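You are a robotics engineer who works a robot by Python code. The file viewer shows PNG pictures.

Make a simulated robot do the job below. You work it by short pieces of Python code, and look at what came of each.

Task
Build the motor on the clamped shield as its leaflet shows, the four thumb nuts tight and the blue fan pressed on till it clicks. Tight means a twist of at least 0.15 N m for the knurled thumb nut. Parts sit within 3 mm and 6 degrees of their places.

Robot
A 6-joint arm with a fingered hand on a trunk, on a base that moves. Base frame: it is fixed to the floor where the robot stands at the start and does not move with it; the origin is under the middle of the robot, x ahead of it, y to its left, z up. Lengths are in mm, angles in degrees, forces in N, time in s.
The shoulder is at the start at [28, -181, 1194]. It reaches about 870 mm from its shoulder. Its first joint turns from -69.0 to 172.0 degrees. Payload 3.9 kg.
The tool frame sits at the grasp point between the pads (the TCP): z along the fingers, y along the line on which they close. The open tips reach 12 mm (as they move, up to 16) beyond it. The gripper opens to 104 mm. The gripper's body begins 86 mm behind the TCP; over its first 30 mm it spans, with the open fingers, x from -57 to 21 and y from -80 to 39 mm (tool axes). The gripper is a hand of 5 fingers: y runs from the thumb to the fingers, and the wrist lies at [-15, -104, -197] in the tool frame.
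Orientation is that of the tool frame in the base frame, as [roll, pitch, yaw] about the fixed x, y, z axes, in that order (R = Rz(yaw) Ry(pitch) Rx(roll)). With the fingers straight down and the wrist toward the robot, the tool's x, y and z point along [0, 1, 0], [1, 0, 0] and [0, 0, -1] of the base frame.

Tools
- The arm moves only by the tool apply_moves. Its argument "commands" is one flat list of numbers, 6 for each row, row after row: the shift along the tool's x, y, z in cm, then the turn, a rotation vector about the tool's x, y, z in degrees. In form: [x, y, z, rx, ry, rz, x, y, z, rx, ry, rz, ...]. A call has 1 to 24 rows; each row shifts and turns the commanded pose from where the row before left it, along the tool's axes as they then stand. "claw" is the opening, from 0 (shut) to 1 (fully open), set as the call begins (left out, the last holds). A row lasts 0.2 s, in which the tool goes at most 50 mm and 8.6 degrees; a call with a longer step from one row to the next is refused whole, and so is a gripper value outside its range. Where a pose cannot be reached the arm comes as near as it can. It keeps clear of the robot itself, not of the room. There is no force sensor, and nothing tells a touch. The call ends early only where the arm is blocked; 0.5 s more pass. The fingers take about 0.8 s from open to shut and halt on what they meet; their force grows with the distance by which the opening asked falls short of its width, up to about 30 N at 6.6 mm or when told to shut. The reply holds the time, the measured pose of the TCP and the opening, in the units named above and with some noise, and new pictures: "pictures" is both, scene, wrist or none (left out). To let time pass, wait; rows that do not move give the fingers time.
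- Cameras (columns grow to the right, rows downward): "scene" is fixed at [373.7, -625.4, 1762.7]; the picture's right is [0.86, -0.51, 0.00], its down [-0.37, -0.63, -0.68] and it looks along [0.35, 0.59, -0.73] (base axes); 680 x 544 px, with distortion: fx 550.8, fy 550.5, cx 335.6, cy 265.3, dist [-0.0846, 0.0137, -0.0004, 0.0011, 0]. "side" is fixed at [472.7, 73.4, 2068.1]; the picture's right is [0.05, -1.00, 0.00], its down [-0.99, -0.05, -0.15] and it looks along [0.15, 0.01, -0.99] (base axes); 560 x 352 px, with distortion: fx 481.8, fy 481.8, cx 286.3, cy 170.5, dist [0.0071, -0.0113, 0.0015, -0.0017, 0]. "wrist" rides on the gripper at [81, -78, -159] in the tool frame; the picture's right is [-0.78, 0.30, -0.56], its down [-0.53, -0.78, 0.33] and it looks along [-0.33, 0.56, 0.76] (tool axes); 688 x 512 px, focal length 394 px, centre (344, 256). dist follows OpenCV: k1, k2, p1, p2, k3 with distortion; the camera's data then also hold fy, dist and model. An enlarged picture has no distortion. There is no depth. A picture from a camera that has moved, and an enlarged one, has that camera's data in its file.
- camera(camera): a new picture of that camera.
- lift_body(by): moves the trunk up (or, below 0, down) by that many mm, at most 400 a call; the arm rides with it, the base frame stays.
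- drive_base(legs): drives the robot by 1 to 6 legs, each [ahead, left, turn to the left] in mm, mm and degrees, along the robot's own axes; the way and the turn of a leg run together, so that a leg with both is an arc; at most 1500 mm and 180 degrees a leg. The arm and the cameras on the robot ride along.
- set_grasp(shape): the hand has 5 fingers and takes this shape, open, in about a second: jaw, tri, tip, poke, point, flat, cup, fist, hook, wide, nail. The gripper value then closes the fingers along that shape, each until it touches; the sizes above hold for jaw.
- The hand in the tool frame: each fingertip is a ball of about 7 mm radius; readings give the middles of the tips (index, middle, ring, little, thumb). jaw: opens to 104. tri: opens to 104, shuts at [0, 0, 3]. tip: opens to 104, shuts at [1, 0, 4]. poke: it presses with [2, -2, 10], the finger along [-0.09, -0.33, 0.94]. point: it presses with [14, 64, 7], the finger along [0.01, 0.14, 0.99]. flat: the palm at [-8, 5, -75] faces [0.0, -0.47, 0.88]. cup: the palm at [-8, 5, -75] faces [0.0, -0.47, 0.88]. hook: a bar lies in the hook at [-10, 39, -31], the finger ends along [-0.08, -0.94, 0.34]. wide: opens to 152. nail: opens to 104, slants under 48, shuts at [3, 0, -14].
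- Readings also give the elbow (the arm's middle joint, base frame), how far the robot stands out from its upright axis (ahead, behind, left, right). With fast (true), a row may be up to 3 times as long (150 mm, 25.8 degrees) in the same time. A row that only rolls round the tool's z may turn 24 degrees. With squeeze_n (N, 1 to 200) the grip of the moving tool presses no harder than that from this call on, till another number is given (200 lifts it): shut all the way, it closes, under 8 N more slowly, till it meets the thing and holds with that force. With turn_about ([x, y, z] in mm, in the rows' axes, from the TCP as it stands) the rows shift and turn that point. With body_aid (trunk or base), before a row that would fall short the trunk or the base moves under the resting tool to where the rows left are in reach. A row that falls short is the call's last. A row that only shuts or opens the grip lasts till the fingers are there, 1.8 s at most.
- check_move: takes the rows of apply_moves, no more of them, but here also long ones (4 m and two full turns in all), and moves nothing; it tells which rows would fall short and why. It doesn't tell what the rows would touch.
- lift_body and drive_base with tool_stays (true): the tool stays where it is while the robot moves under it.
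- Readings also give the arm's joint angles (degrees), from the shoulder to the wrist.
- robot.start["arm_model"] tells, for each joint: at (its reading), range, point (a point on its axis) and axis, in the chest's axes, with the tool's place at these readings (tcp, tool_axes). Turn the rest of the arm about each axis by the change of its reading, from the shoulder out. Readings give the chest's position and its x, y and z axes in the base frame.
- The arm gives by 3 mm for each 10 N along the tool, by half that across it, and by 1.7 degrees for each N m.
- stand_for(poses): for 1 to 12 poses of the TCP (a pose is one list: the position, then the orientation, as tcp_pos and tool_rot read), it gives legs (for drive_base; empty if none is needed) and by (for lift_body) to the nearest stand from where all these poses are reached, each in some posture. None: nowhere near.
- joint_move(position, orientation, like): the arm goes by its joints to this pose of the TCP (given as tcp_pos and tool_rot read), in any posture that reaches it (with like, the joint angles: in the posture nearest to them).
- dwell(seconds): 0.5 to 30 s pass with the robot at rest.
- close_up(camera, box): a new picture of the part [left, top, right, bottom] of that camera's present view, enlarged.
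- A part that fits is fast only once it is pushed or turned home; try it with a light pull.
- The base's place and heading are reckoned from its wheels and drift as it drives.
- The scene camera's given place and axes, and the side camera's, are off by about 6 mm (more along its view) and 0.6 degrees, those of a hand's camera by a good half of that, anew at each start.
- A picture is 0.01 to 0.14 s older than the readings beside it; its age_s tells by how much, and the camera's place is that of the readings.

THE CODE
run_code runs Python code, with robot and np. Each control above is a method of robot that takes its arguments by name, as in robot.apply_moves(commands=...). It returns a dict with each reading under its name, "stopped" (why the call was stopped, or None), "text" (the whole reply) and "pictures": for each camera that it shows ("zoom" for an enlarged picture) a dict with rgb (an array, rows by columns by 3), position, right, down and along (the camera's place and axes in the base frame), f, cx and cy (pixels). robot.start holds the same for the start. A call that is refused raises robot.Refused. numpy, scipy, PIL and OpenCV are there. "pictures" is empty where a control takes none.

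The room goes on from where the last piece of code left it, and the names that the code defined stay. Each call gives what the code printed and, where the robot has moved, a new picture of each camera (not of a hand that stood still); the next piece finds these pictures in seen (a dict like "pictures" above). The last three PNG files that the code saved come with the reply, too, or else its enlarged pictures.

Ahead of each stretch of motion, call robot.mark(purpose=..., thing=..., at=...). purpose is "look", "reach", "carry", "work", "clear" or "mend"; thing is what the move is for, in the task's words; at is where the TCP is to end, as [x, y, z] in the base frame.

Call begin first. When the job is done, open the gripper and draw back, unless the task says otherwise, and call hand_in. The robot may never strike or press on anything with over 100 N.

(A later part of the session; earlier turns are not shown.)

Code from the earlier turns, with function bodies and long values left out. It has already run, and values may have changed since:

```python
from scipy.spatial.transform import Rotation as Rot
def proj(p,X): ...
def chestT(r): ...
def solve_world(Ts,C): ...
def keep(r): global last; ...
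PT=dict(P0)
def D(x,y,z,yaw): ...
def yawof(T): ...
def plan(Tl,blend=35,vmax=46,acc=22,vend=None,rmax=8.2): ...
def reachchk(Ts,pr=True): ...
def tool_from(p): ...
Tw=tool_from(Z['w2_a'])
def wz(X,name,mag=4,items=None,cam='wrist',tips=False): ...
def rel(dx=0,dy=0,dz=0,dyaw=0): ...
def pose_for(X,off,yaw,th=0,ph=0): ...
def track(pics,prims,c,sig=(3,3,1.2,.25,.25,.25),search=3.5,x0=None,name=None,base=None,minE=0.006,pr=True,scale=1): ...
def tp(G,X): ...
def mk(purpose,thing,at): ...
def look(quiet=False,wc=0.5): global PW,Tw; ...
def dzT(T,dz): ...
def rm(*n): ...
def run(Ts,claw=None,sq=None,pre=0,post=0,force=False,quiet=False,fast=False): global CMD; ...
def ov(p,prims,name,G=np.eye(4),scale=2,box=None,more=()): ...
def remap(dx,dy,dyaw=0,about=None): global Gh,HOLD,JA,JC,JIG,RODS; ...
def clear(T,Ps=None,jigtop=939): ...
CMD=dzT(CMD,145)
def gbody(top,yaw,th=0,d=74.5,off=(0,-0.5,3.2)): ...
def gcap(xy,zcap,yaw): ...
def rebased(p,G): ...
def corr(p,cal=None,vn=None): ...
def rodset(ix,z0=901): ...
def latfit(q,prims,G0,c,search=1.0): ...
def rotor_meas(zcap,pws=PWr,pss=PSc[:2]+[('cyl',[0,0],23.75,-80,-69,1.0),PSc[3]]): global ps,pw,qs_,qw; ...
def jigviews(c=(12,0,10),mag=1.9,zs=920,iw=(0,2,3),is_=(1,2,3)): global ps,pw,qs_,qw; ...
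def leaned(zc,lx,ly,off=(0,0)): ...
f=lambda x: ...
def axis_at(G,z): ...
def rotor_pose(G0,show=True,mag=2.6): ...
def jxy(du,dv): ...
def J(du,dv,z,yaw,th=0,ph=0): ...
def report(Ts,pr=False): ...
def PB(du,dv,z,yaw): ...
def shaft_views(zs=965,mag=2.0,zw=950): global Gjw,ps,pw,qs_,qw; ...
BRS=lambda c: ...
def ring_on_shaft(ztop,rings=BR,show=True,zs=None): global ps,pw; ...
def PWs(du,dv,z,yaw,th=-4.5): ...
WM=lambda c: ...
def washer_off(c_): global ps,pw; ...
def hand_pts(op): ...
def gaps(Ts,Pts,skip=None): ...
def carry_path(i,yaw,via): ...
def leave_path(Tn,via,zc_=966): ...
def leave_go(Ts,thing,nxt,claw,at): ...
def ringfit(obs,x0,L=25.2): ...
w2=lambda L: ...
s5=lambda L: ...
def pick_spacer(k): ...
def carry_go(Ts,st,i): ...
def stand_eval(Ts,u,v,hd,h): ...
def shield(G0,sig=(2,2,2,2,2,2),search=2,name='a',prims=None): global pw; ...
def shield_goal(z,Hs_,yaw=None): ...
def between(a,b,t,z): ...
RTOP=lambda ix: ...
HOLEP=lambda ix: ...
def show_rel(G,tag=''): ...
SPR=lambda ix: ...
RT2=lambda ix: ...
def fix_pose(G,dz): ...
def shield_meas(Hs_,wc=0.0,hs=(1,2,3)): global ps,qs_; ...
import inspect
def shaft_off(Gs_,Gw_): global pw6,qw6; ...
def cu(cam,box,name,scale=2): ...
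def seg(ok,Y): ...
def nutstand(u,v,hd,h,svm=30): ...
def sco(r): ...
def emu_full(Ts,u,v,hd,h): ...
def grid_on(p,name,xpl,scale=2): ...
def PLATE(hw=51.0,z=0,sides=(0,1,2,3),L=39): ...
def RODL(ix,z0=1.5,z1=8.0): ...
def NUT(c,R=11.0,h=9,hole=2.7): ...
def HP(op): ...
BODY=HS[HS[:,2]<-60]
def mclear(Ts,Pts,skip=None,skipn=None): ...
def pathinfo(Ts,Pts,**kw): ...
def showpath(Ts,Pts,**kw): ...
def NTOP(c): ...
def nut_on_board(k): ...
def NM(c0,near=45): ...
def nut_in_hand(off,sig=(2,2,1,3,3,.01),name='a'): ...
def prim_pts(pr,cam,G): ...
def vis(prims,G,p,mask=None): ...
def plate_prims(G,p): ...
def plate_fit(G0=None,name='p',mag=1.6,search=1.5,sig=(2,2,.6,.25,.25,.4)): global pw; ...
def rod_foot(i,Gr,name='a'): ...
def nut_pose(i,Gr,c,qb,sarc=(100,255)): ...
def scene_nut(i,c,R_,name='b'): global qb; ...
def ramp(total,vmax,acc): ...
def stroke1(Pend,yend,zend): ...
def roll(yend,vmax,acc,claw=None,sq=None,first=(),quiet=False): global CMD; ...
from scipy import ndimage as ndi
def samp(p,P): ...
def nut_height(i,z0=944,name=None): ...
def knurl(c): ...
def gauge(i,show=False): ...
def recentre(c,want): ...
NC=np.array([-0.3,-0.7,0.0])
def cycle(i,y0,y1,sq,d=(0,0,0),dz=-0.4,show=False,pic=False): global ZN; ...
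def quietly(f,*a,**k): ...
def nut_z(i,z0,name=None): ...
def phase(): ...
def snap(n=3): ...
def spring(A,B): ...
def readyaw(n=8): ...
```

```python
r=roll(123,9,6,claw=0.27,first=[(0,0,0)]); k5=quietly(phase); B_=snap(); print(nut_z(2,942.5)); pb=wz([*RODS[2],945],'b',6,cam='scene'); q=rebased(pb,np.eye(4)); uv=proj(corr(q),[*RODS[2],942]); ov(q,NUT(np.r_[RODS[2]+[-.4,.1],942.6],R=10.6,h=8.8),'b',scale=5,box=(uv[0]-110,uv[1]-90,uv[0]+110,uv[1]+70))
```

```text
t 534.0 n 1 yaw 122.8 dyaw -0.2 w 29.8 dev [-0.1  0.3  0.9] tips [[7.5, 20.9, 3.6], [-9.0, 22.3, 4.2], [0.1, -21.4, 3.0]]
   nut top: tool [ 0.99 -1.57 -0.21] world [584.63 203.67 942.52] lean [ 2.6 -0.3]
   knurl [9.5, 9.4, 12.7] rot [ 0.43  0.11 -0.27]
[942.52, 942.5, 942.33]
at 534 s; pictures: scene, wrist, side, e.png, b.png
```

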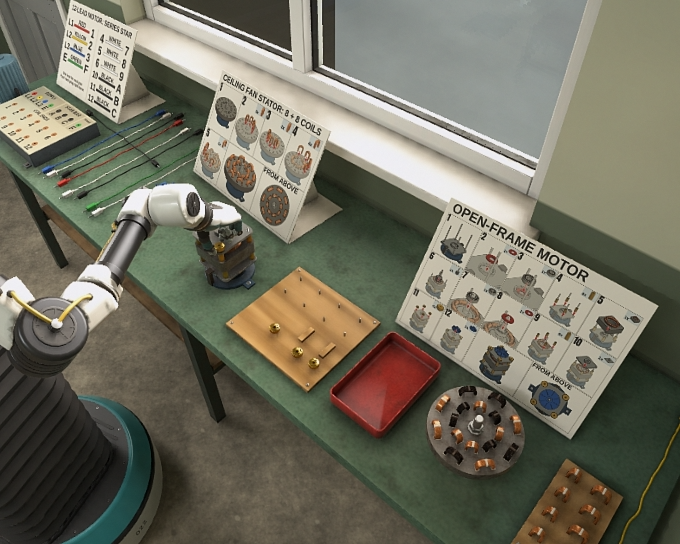

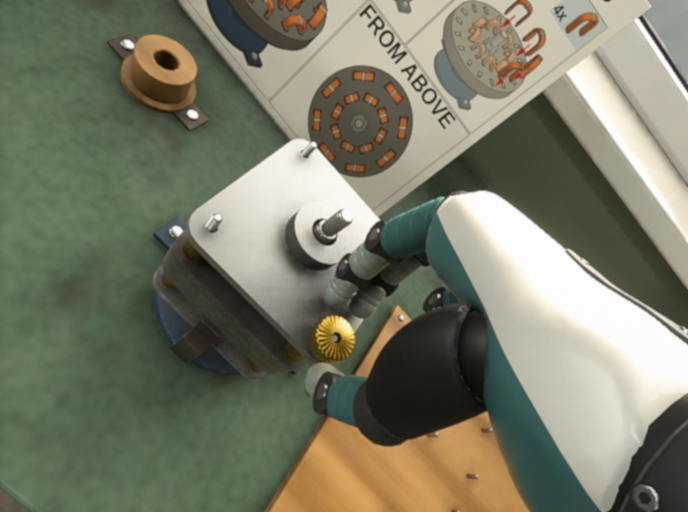

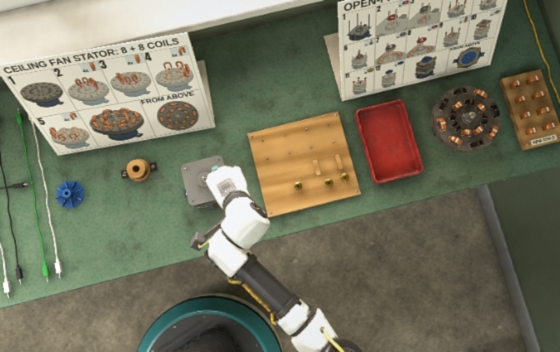

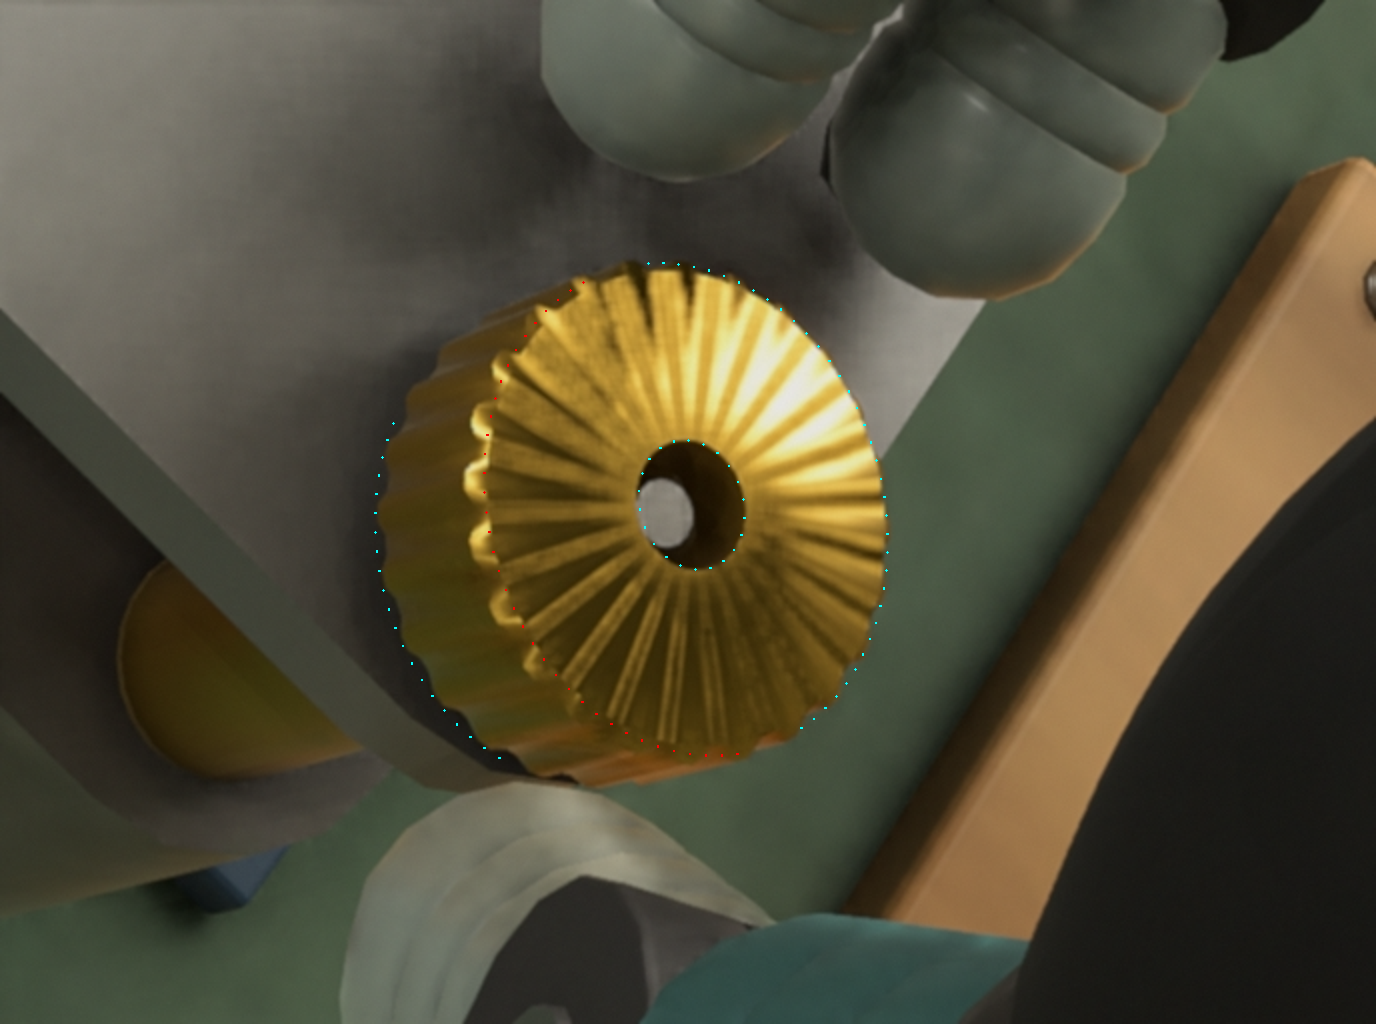

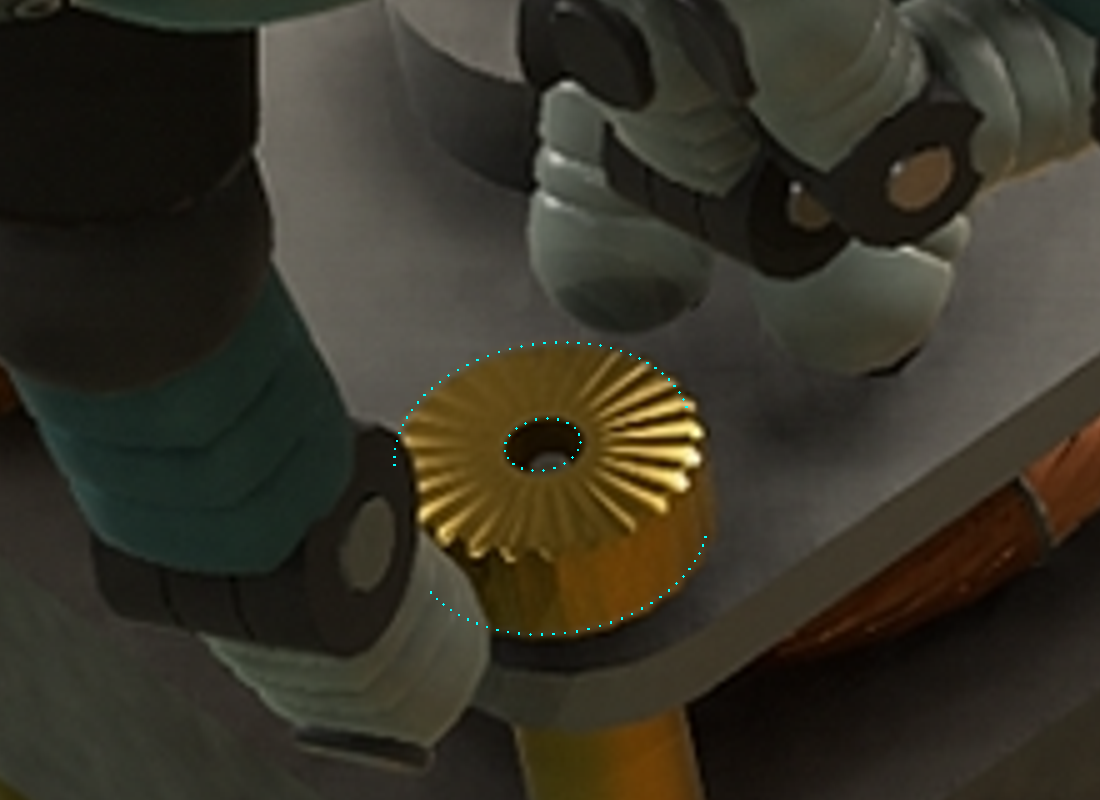

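```python
look(True,wc=0); c,n=quietly(nut_in_hand,[0.5,-1.3,CMD[2,3]+0.5-942.6],sig=(2,2,.3,2,2,.01)); rm('a','b'); d=recentre(c,[-0.8,-0.6]); print(d); ZN=942.6
mk('work','thumb nut',CMD[:3,3])
r=roll(113,5,5,claw=0,sq=24,first=[d,(0,0,0)]); k1=quietly(phase)
r=roll(103,5,5); k2=quietly(phase); A_=snap()
```

```text
nut top: tool [ 0.99 -1.55 -0.15] world [584.65 203.67 942.46] lean [ 2.4 -0. ]
[-1.77  0.99  0.  ]
t 535.5 n 5 yaw 113.1 dyaw 0.1 w 14.9 dev [-0.6  0.4  0.5] tips [[9.2, 11.9, 4.8], [-7.0, 14.9, 2.7], [-0.7, -16.0, 2.1]]
   nut top: tool [-0.64 -0.07 -0.25] world [584.42 204.55 942.21] lean [ 2.3 -0.1]
   knurl [6.2, 3.8, 2.2] rot [0.61 0.08 0.07]
t 536.6 n 3 yaw 103.0 dyaw 0.0 w 12.9 dev [-0.9  1.4  1.4] tips [[9.2, 11.9, 4.8], [-10.9, 12.9, 2.6], [-2.2, -14.8, 2.2]]
   nut top: tool [-0.95  0.85 -0.27] world [585.26 204.81 942.9 ] lean [ 1.2 -0.6]
   knurl [12.8, 8.6, 11.4] rot [ 0.63 -0.08 -0.01]
at 537 s; pictures: scene, wrist, side, e.png
```

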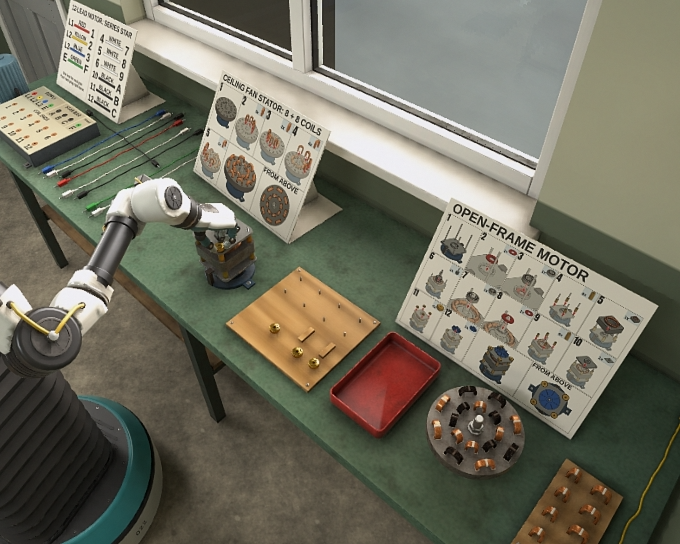

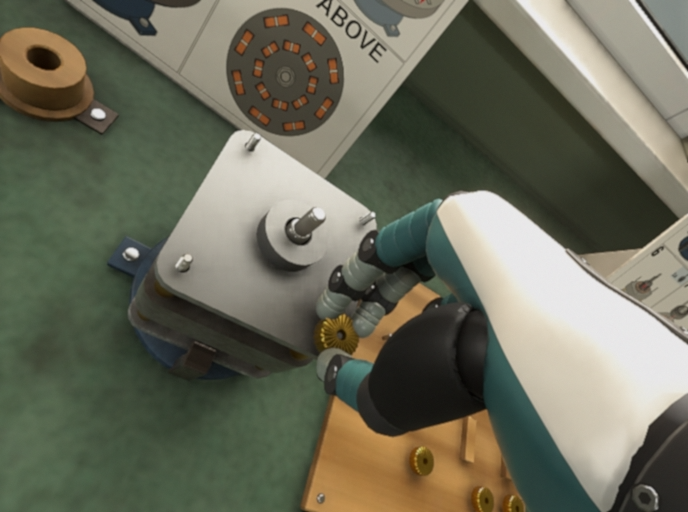

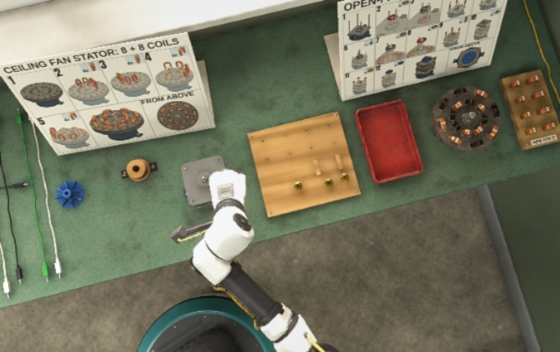

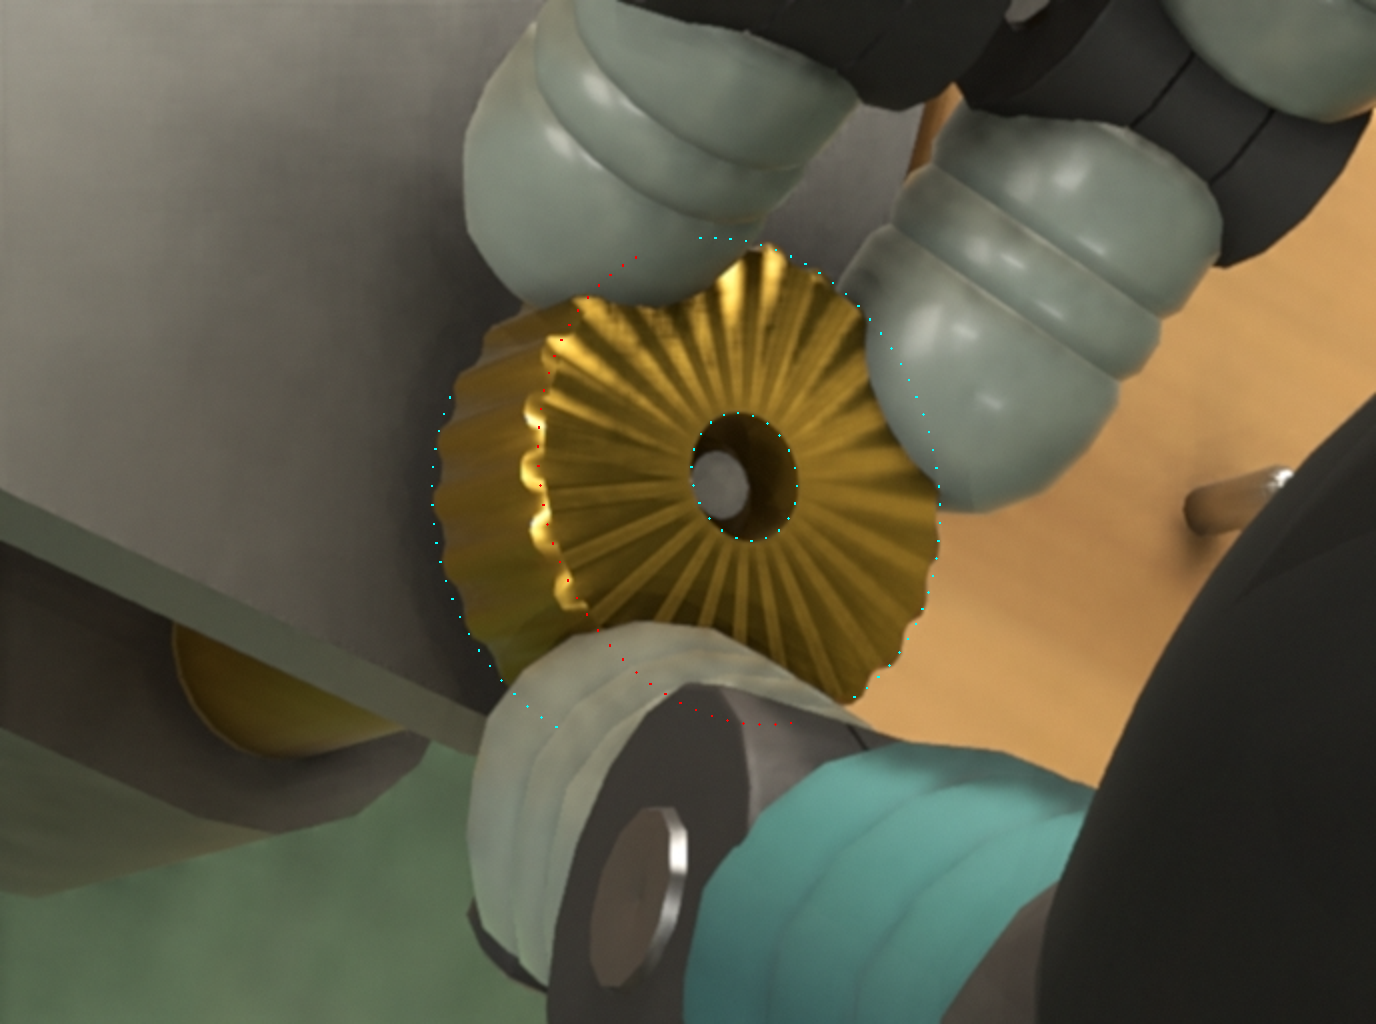

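```python
def depth(c,d0=3.2,name=None):
    p=wz(c,'x',6); rm('x'); Gh_=track([p],[('arc',c,2.85,'f',125)],c,sig=(1,1,.01,.01,.01,.01),search=0,pr=False); ch=tp(Gh_,c)
    q=corr(p); best=[]
    ds=np.arange(2.2,5.0,0.02); o=q['position']-ch; az=np.arctan2(-o[1],-o[0]); th=az+np.radians(np.arange(-50,51,5))
    for dd in ds:
        ring=lambda r_:ch+np.c_[r_*np.cos(th),r_*np.sin(th),0*th-dd]
        best.append((samp(p,ring(1.38))-samp(p,ring(1.62))).mean())
    best=ndi.gaussian_filter1d(np.array(best),2); j=best.argmax(); w=np.clip(best-0.6*best[j],0,None); dd=(w*ds).sum()/w.sum()
    if name: uv=proj(q,ch); ov(p,[('circ',ch,2.85),('circ',ch-[0,0,dd],1.5)],name,scale=6,box=(uv[0]-60,uv[1]-60,uv[0]+60,uv[1]+60))
    return round(float(dd),2)
def phase(name='e'):
    look(True,wc=0); c,n=nut_in_hand([NC[0],NC[1],CMD[2,3]+0.5-ZN],sig=(2,2,.3,2,2,.01),name=name); k=knurl(c); dd=depth(c)
    print('   knurl',[float(x) for x in k],'depth',dd,'rot',np.degrees(Rot.from_matrix(Tw[:3,:3]@CMD[:3,:3].T).as_rotvec()).round(2)); return k,dd,c
k,dd,c=quietly(phase); depth(c,name='d')
r=roll(103-37.5,10,6); k,dd,c=quietly(phase)
```

```text
nut top: tool [-0.96  0.86 -0.27] world [585.27 204.8  942.9 ] lean [ 1.5 -0.6]
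   knurl [13.0, 8.6, 11.4] depth 2.24 rot [ 0.63 -0.08 -0.01]
t 538.5 n 5 yaw 65.6 dyaw 0.1 w 12.6 dev [-0.4 -0.1  0.7] tips [[10.0, 12.5, 4.1], [-7.4, 13.2, 3.1], [-3.6, -14.0, 1.9]]
   nut top: tool [ 0.97 -0.16 -0.21] world [584.68 204.94 942.28] lean [ 0.2 -1.4]
   knurl [7.5, 7.3, 7.8] depth 2.3 rot [ 0.26 -0.12  0.06]
at 539 s; pictures: scene, wrist, side, d.png, e.png
```

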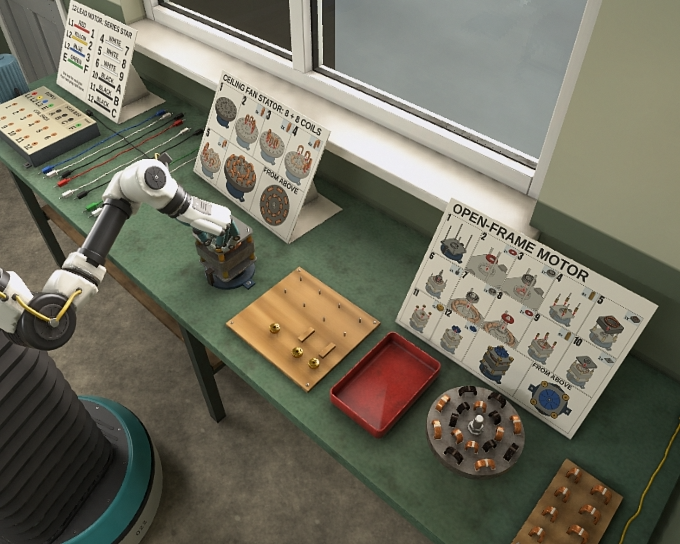

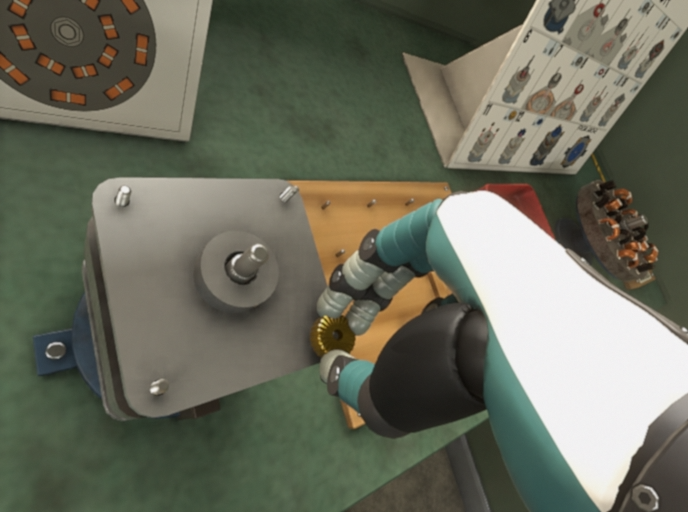

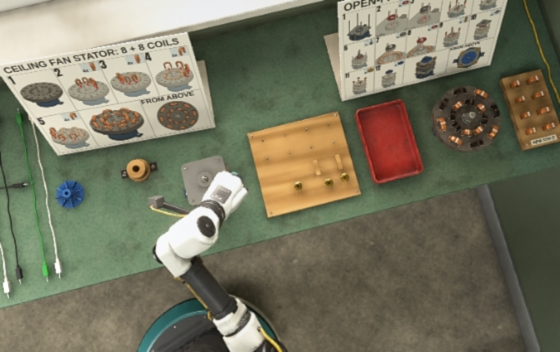

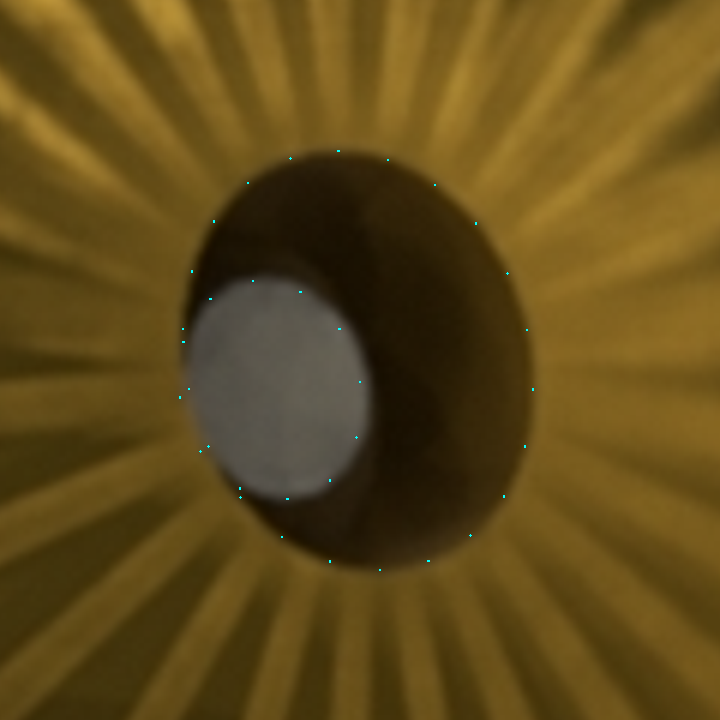

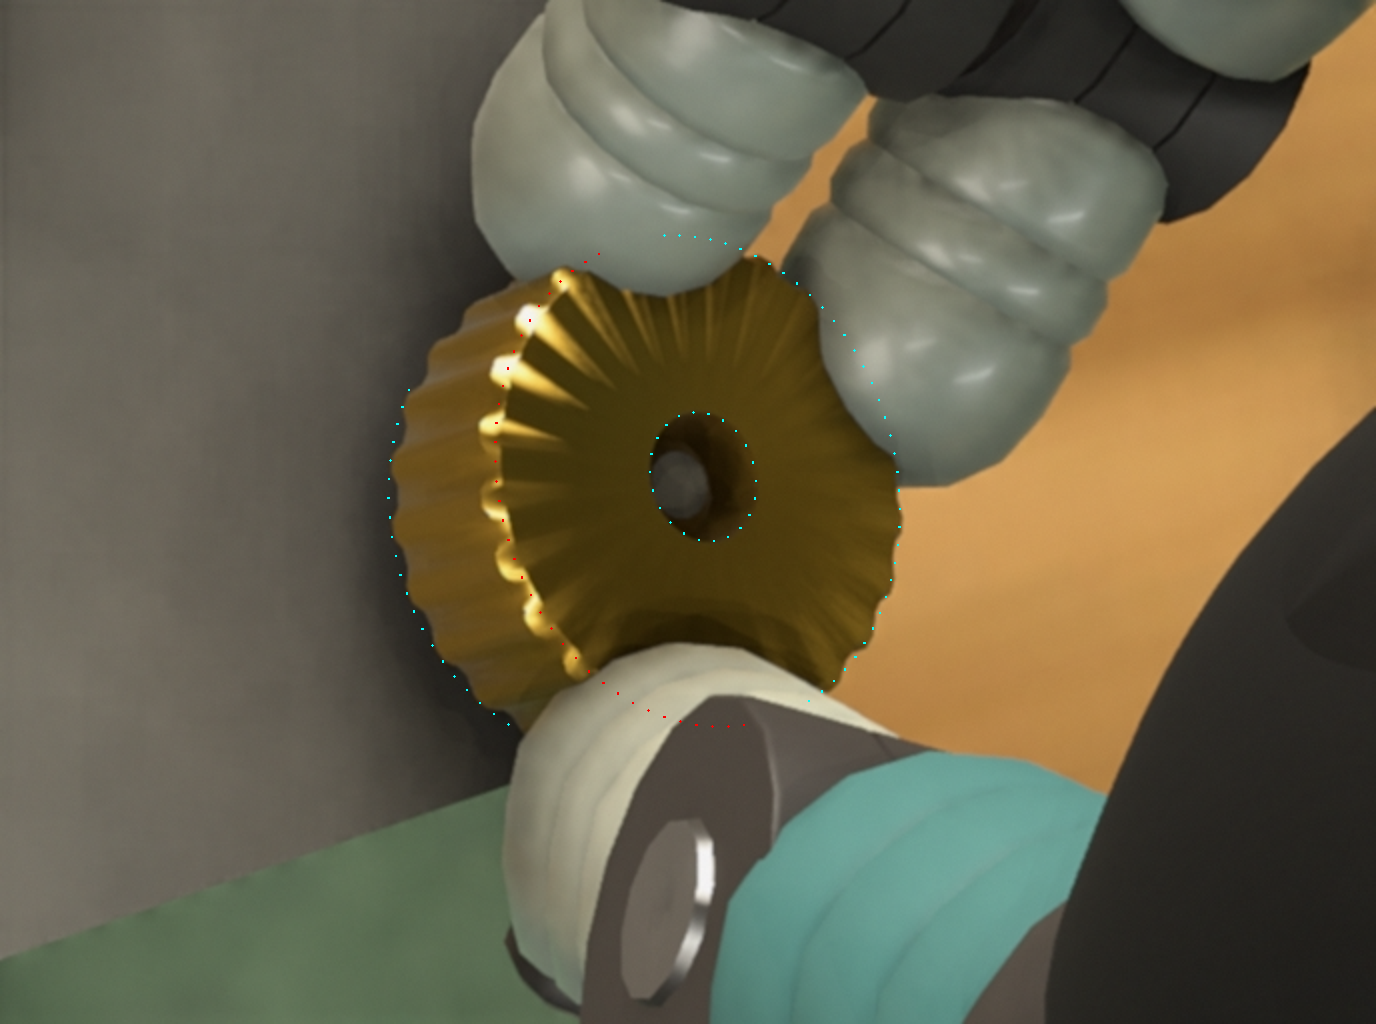

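```python
src=inspect.getsource(depth).replace('np.arange(2.2,5.0,0.02)','np.arange(0.6,5.0,0.02)'); exec(src)
print(depth(c)); A_=snap(); r=roll(yawof(CMD),9,6,claw=0.27,first=[(0,0,0)]); B_=snap(); x=spring(A_,B_); k,dd,c=quietly(phase); depth(c,name='d')
```

```text
1.66
t 539.9 n 1 yaw 65.1 dyaw -0.4 w 29.7 dev [-0.8  0.7  1. ] tips [[9.3, 21.5, 4.4], [-8.1, 22.6, 2.7], [0.6, -21.0, 2.7]]
   spring [-0.11  1.14  0.23  0.05  0.1  -0.38] sd [0.03 0.02 0.08 0.01 0.02 0.01] n 122 on plate 44 mad 0.113 -> twist 0.222 Nm
   nut top: tool [ 0.09  0.42 -0.22] world [584.75 204.35 942.26] lean [ 0.1 -1.3]
   knurl [7.8, 8.4, 8.5] depth 2.08 rot [ 0.38 -0.03 -0.36]
at 540 s; pictures: scene, wrist, side, e.png, d.png
```

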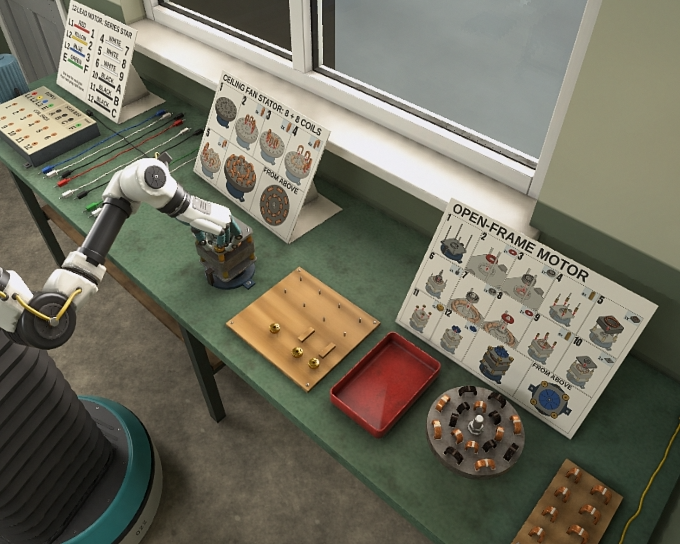

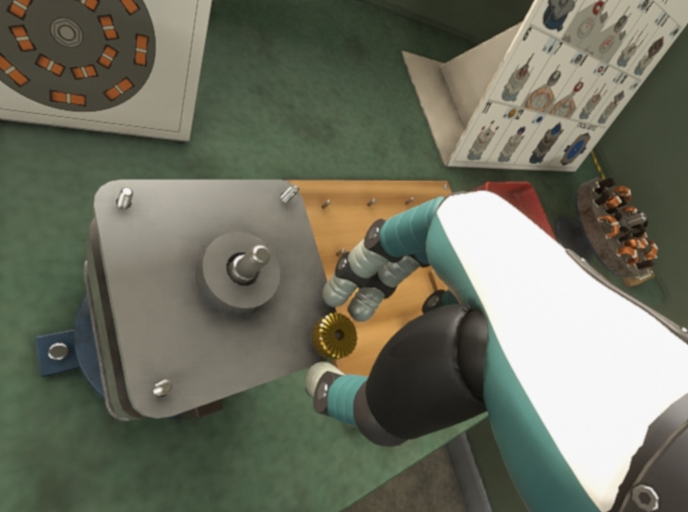

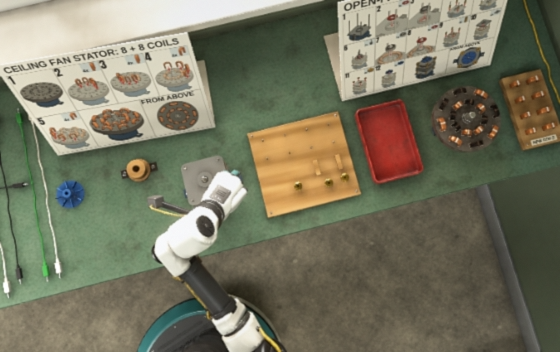

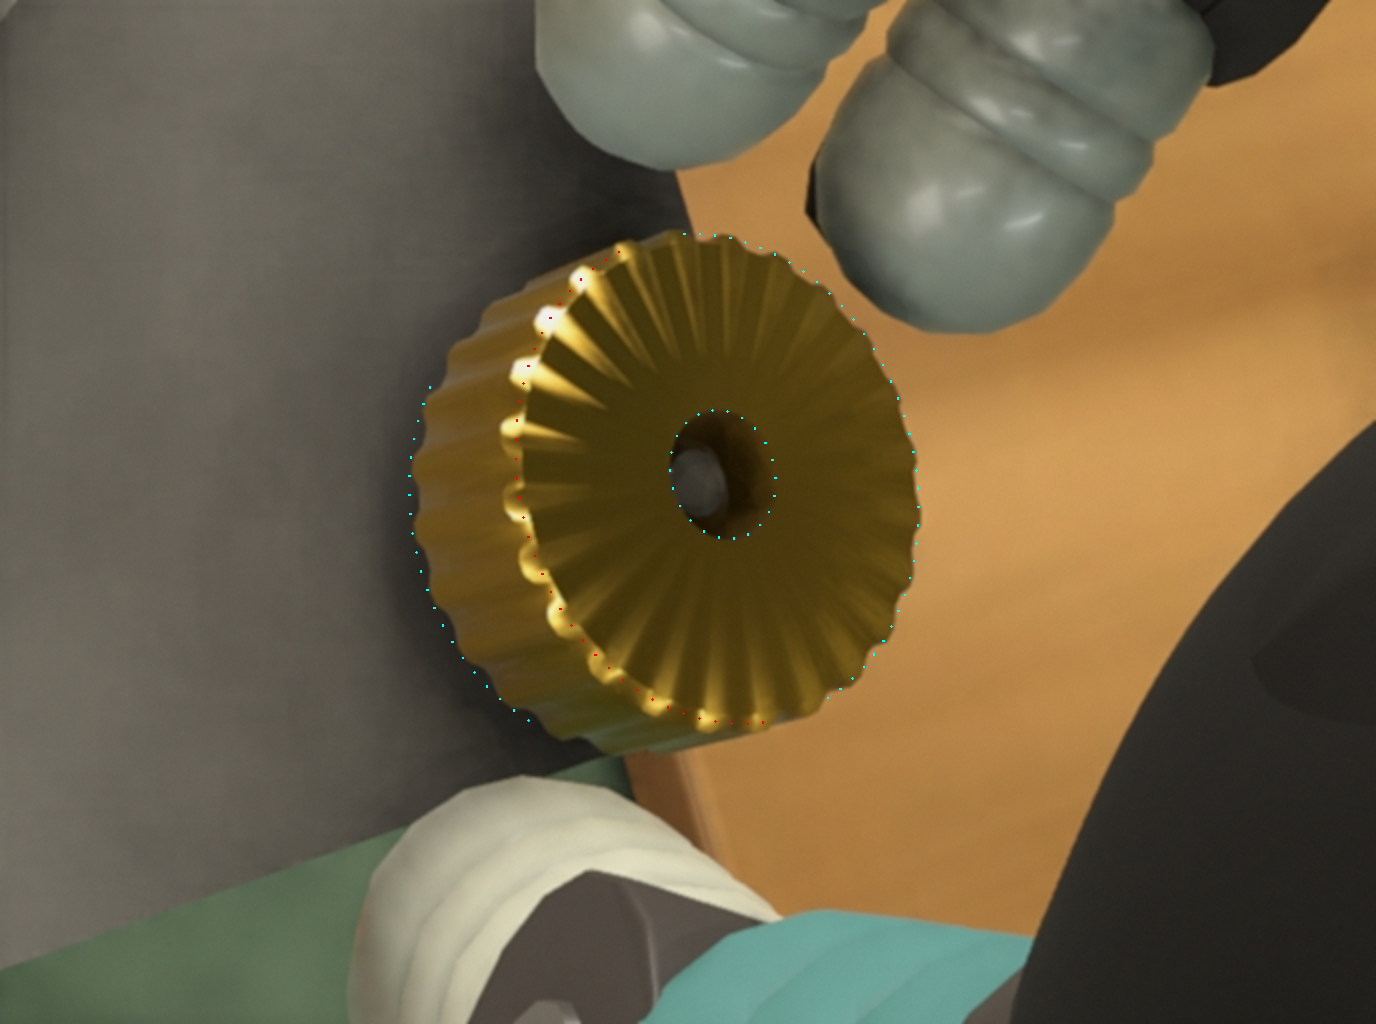

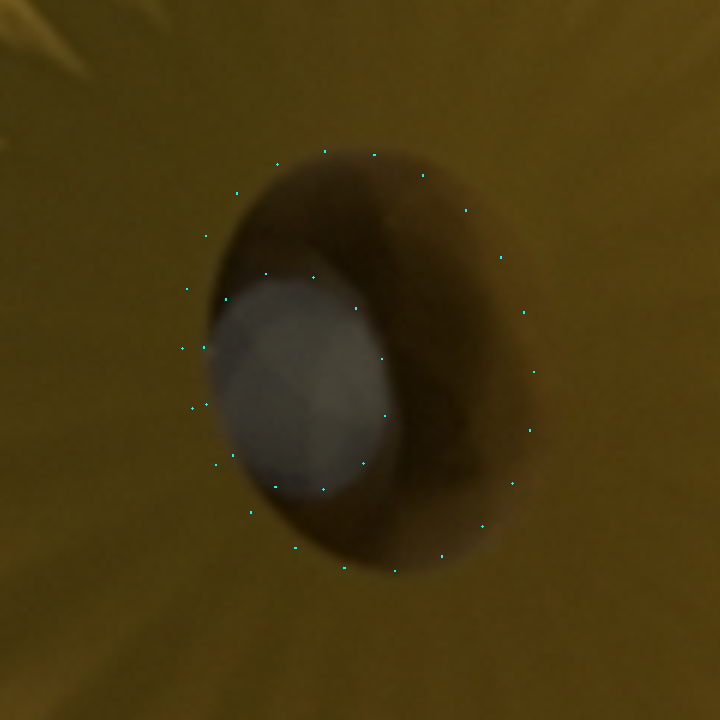

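```python
rm('d')
d=recentre(c,[-0.8,-0.5])+[0,0.4,0]; print(d)
r=roll(yawof(CMD)-30,7,5,claw=0,sq=27,first=[d,(0,0,0)]); k,dd,c=quietly(phase,'a'); A_=snap()
r=roll(yawof(CMD),9,6,claw=0.27,first=[(0,0,0)]); B_=snap(); x=spring(A_,B_); k,dd,c=quietly(phase)
```

```text
[1.21 0.82 0.  ]
t 542.0 n 8 yaw 35.5 dyaw -0.0 w 15.0 dev [1.6 3.2 1.2] tips [[9.6, 11.0, 3.1], [-10.6, 14.1, 3.0], [-4.3, -13.0, 2.2]]
   nut top: tool [-2.5   1.05 -0.34] world [585.61 205.55 942.13] lean [-1.1 -0.8]
   knurl [9.0, 7.2, 7.4] depth 2.09 rot [ 0.59  0.   -0.02]
t 543.4 n 1 yaw 35.5 dyaw -0.0 w 26.9 dev [0.6 2.  0.1] tips [[9.0, 20.5, 4.6], [-9.3, 21.0, 2.8], [-0.7, -22.4, 2.9]]
   spring [-1.04 -1.71  0.71 -0.07  0.07 -0.14] sd [0.03 0.03 0.09 0.01 0.02 0.01] n 271 on plate 79 mad 0.167 -> twist 0.081 Nm
   nut top: tool [-0.53  0.1  -0.27] world [586.47 205.76 941.98] lean [-0.3 -1.6]
   knurl [7.9, 8.6, 8.3] depth 2.25 rot [ 0.51  0.06 -0.11]
at 543 s; pictures: scene, wrist, side, a.png, e.png
```

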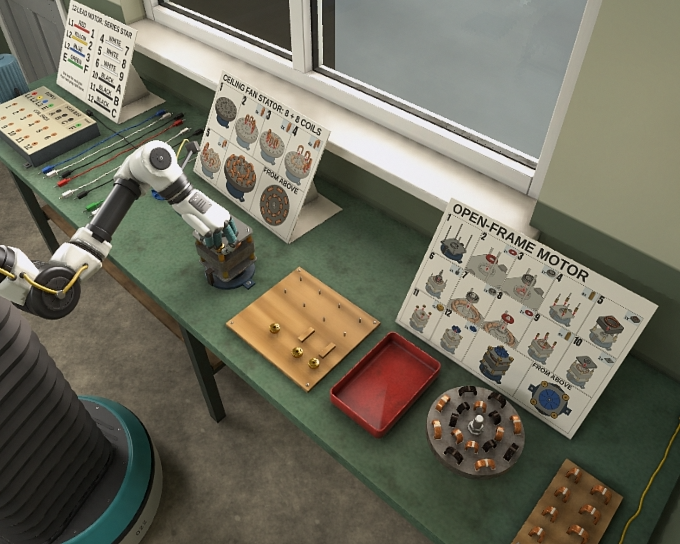

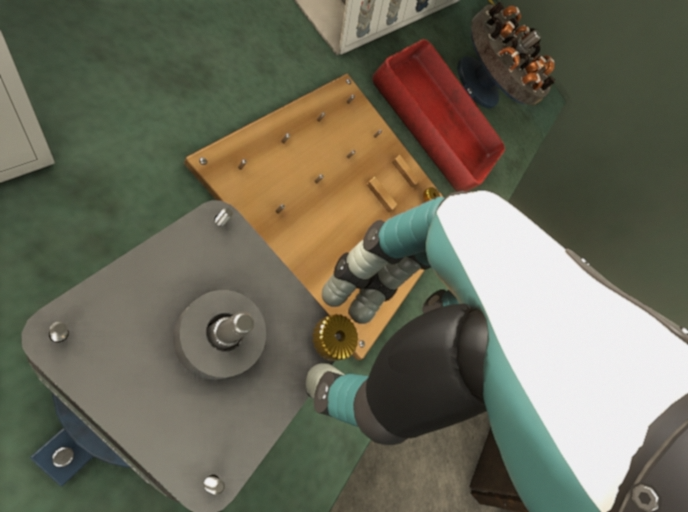

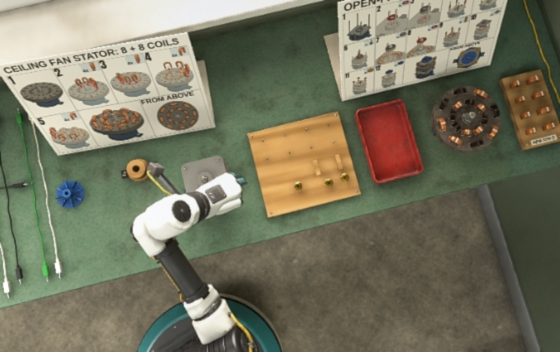

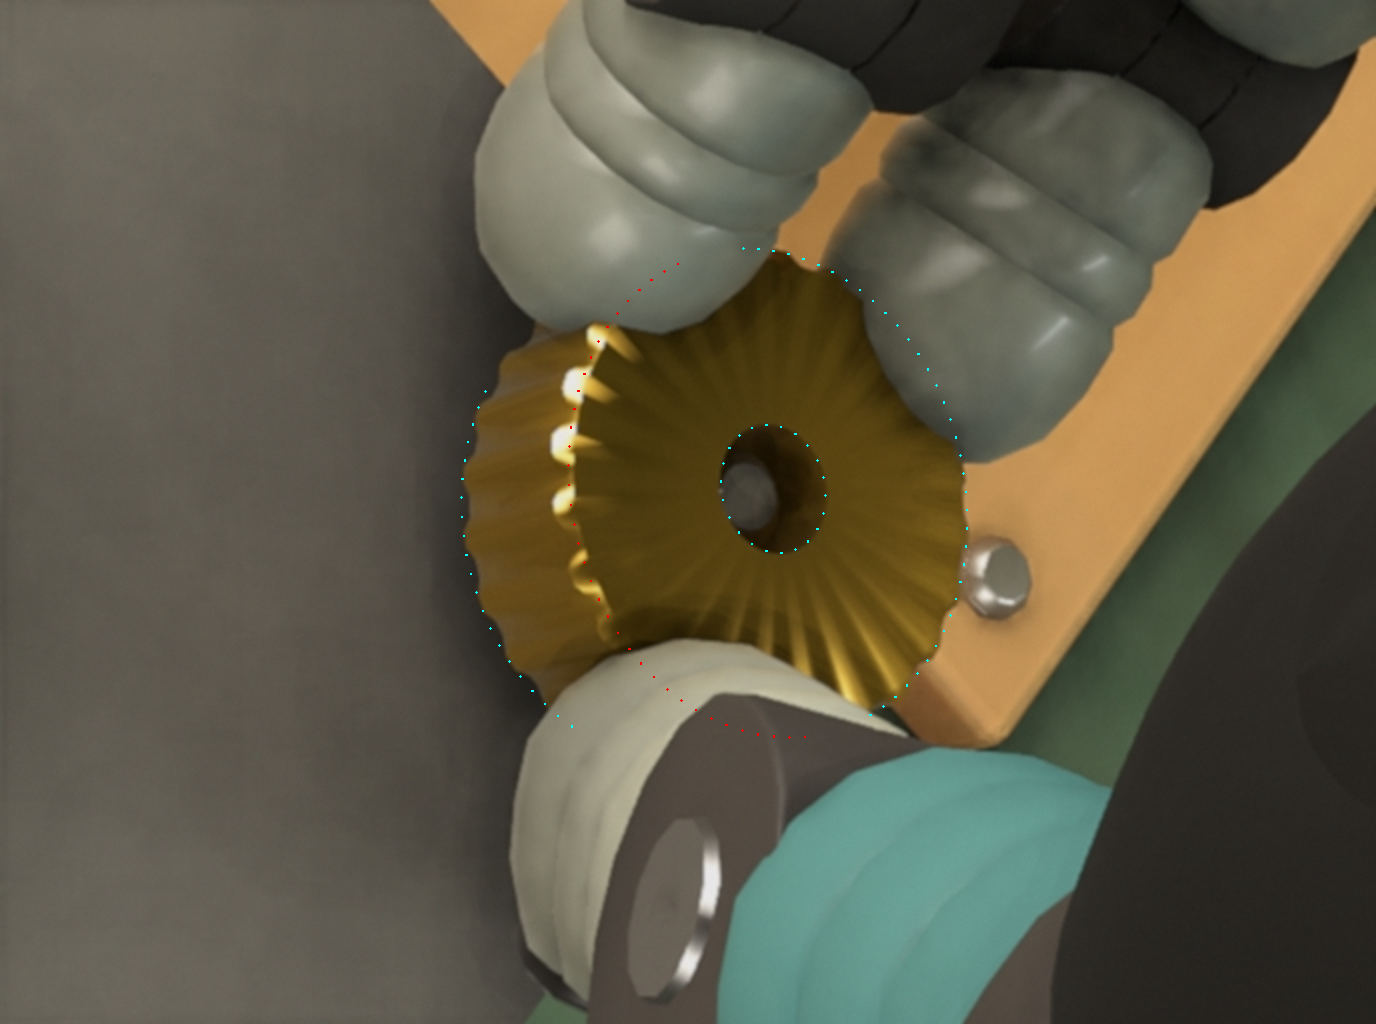

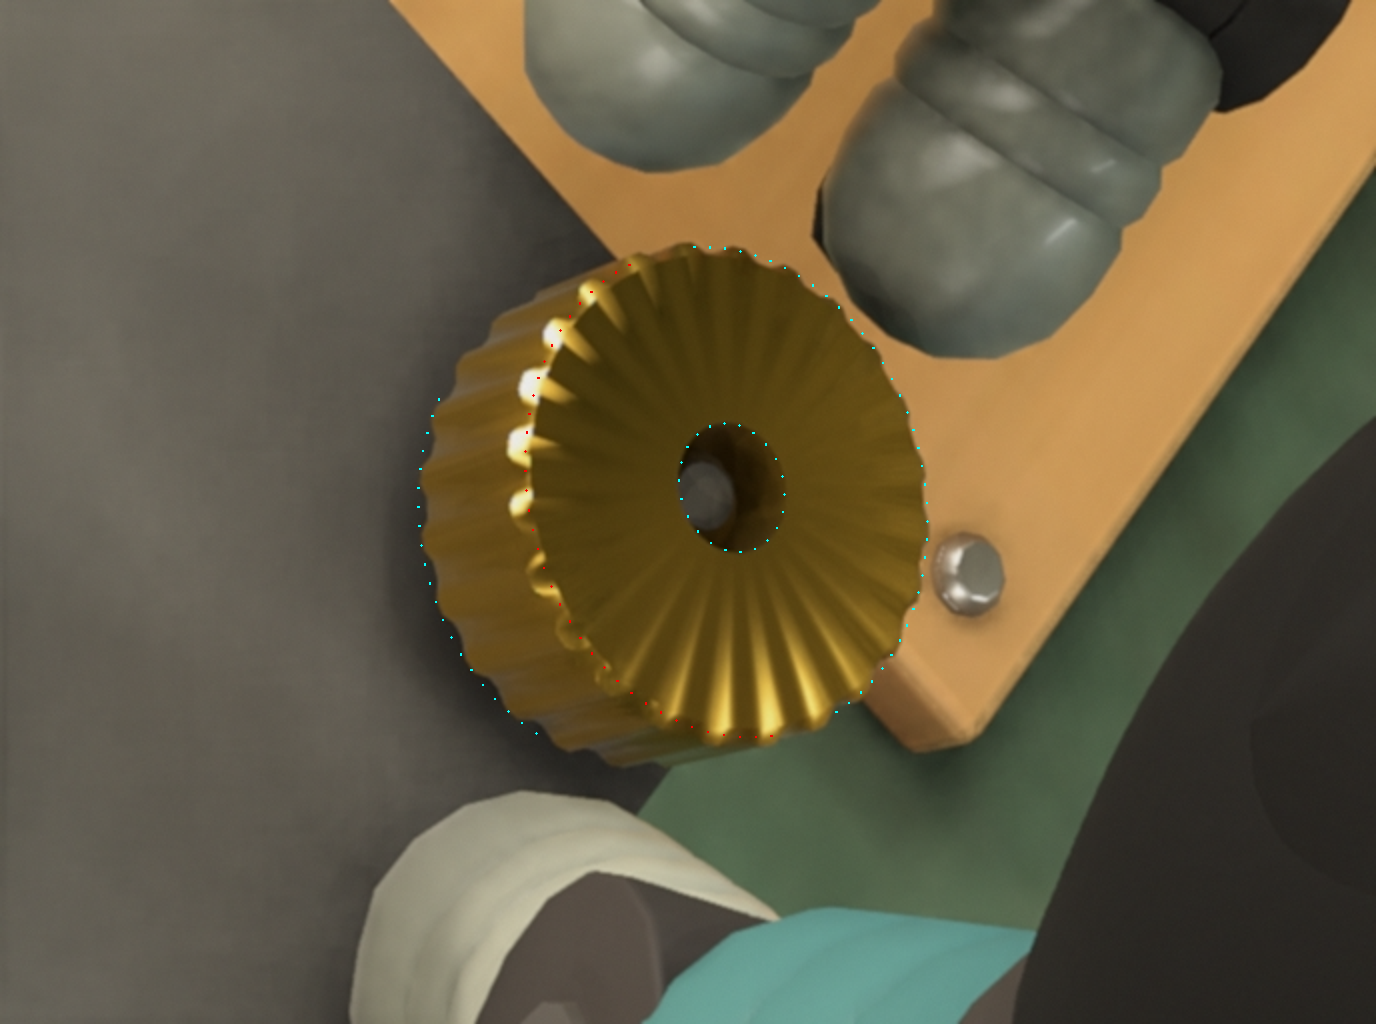

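```python
DONE=[2]; C=chestT(last)
for i in (0,1,3):
    Y=np.arange(-10,231,5); Q,m,sv,Ps=solve_world(np.array([D(*RODS[i],944,y) for y in Y]),C); ok=(m>5)&(sv>30)&(Q[:,1]>2)
    cl=mclear([pose_for([*RODS[i],943],NC,y) for y in Y],np.r_[HP(20.5)[3:],BODY],skip=i); cf=np.array([clear(D(*RODS[i],944,y),P)[2] for y,P in zip(Y,Ps)])
    print(i,seg(ok,Y),'min clear',cl[ok].min().round(1),'at',Y[ok][cl[ok].argmin()],'leaflet',cf[ok].min().round(),'q2',Q[ok,1].min().round(),'q4',Q[ok,3].min().round(),'sv ends',sv[ok][[0,-3,-2,-1]].round())
NO=np.array([-0.3,0.3,-0.3]); BIAS=np.array([0.35,1.1,0])
N=PT['nut2']+BIAS*0.5; Th=pose_for(N+[0,0,19],NO,70)
Ts=plan([CMD,rel(0,0,20),J(-42,-130,945,48),dzT(Th,40),Th],blend=[12,40,25],vend=9,vmax=42); showpath(Ts,HP(21),skip=2); print(reachchk(Ts,False))
```

```text
0 (np.int64(-10), np.int64(205)) min clear 3.1 at -10 leaflet 132.0 q2 6.0 q4 29.0 sv ends [35. 47. 40. 31.]
1 (np.int64(-10), np.int64(190)) min clear 8.1 at 65 leaflet 128.0 q2 14.0 q4 31.0 sv ends [38. 46. 39. 30.]
3 (np.int64(25), np.int64(215)) min clear 2.2 at 75 leaflet 208.0 q2 5.0 q4 76.0 sv ends [111.  71.  70.  68.]
{'n': 9, 'm': 10.0, 'sv': 66.0, 'q2': 18.0, 'step': 13.0, 'c': [16.0, 15.0, 39.0, 69.0, 71.0, 51.0, 30.0, 17.0, 11.0]}
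    [(-39, -41, 956, 36), (-40, -76, 955, 40), (-42, -115, 946, 46), (-46, -152, 928, 54), (-50, -183, 906, 62), (-54, -206, 885, 68), (-55, -214, 864, 70), (-55, -214, 849, 70), (-55, -214, 843, 70)]
(np.float64(10.4221265661659), np.float64(65.80128306950954))
at 543 s; pictures: none, as the robot has not moved
```

```python
Ts=plan([CMD,rel(0,0,27),J(-42,-130,948,48),dzT(Th,40),Th],blend=[10,40,25],vend=9,vmax=42,acc=18); showpath(Ts,HP(21))
mk('clear','thumb nut',Ts[1][:3,3]); mk('reach','thumb nut',pose_for(N,NO,70)[:3,3])
r=run(Ts); look(); c=nut_on_board(2); print(last['fingertips'])
```

```text
{'n': 10, 'm': 10.0, 'sv': 65.0, 'q2': 18.0, 'step': 12.0, 'c': [6.0, 12.0, 18.0, 45.0, 72.0, 69.0, 48.0, 29.0, 16.0, 11.0]}
    [(-39, -39, 953, 36), (-39, -55, 965, 38), (-41, -92, 957, 43), (-43, -128, 944, 49), (-47, -159, 925, 56), (-51, -187, 903, 63), (-54, -208, 883, 68), (-55, -214, 862, 70), (-55, -214, 848, 70), (-55, -214, 843, 70)]
t 546.0 n 10 pos [620.3, 34.2, 842.0] rot [-179.7, -0.4, 69.7] w 26.8 dev [-0.7  1.8 -0.5] m 10 sv 65
   read-cmd [-1.5  2.2 -0.1] rot [ 0.47  0.1  -0.26]
   fit [-0.14  0.27 -0.03  0.05  0.03  0.  ] sd [0.08 0.14 0.2  0.2  0.2  0.01] pts 42 / 106 mad 0.176
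   nut [620.9   31.76 823.82] vs map [-0.14  0.27 -0.03]
[[9.0, 20.5, 4.6], [-9.3, 21.0, 2.8], [-25.4, -6.7, -55.6], [-35.2, -7.6, -63.1], [-0.7, -22.4, 2.9]]
at 546 s; pictures: scene, wrist, side, a.png
```

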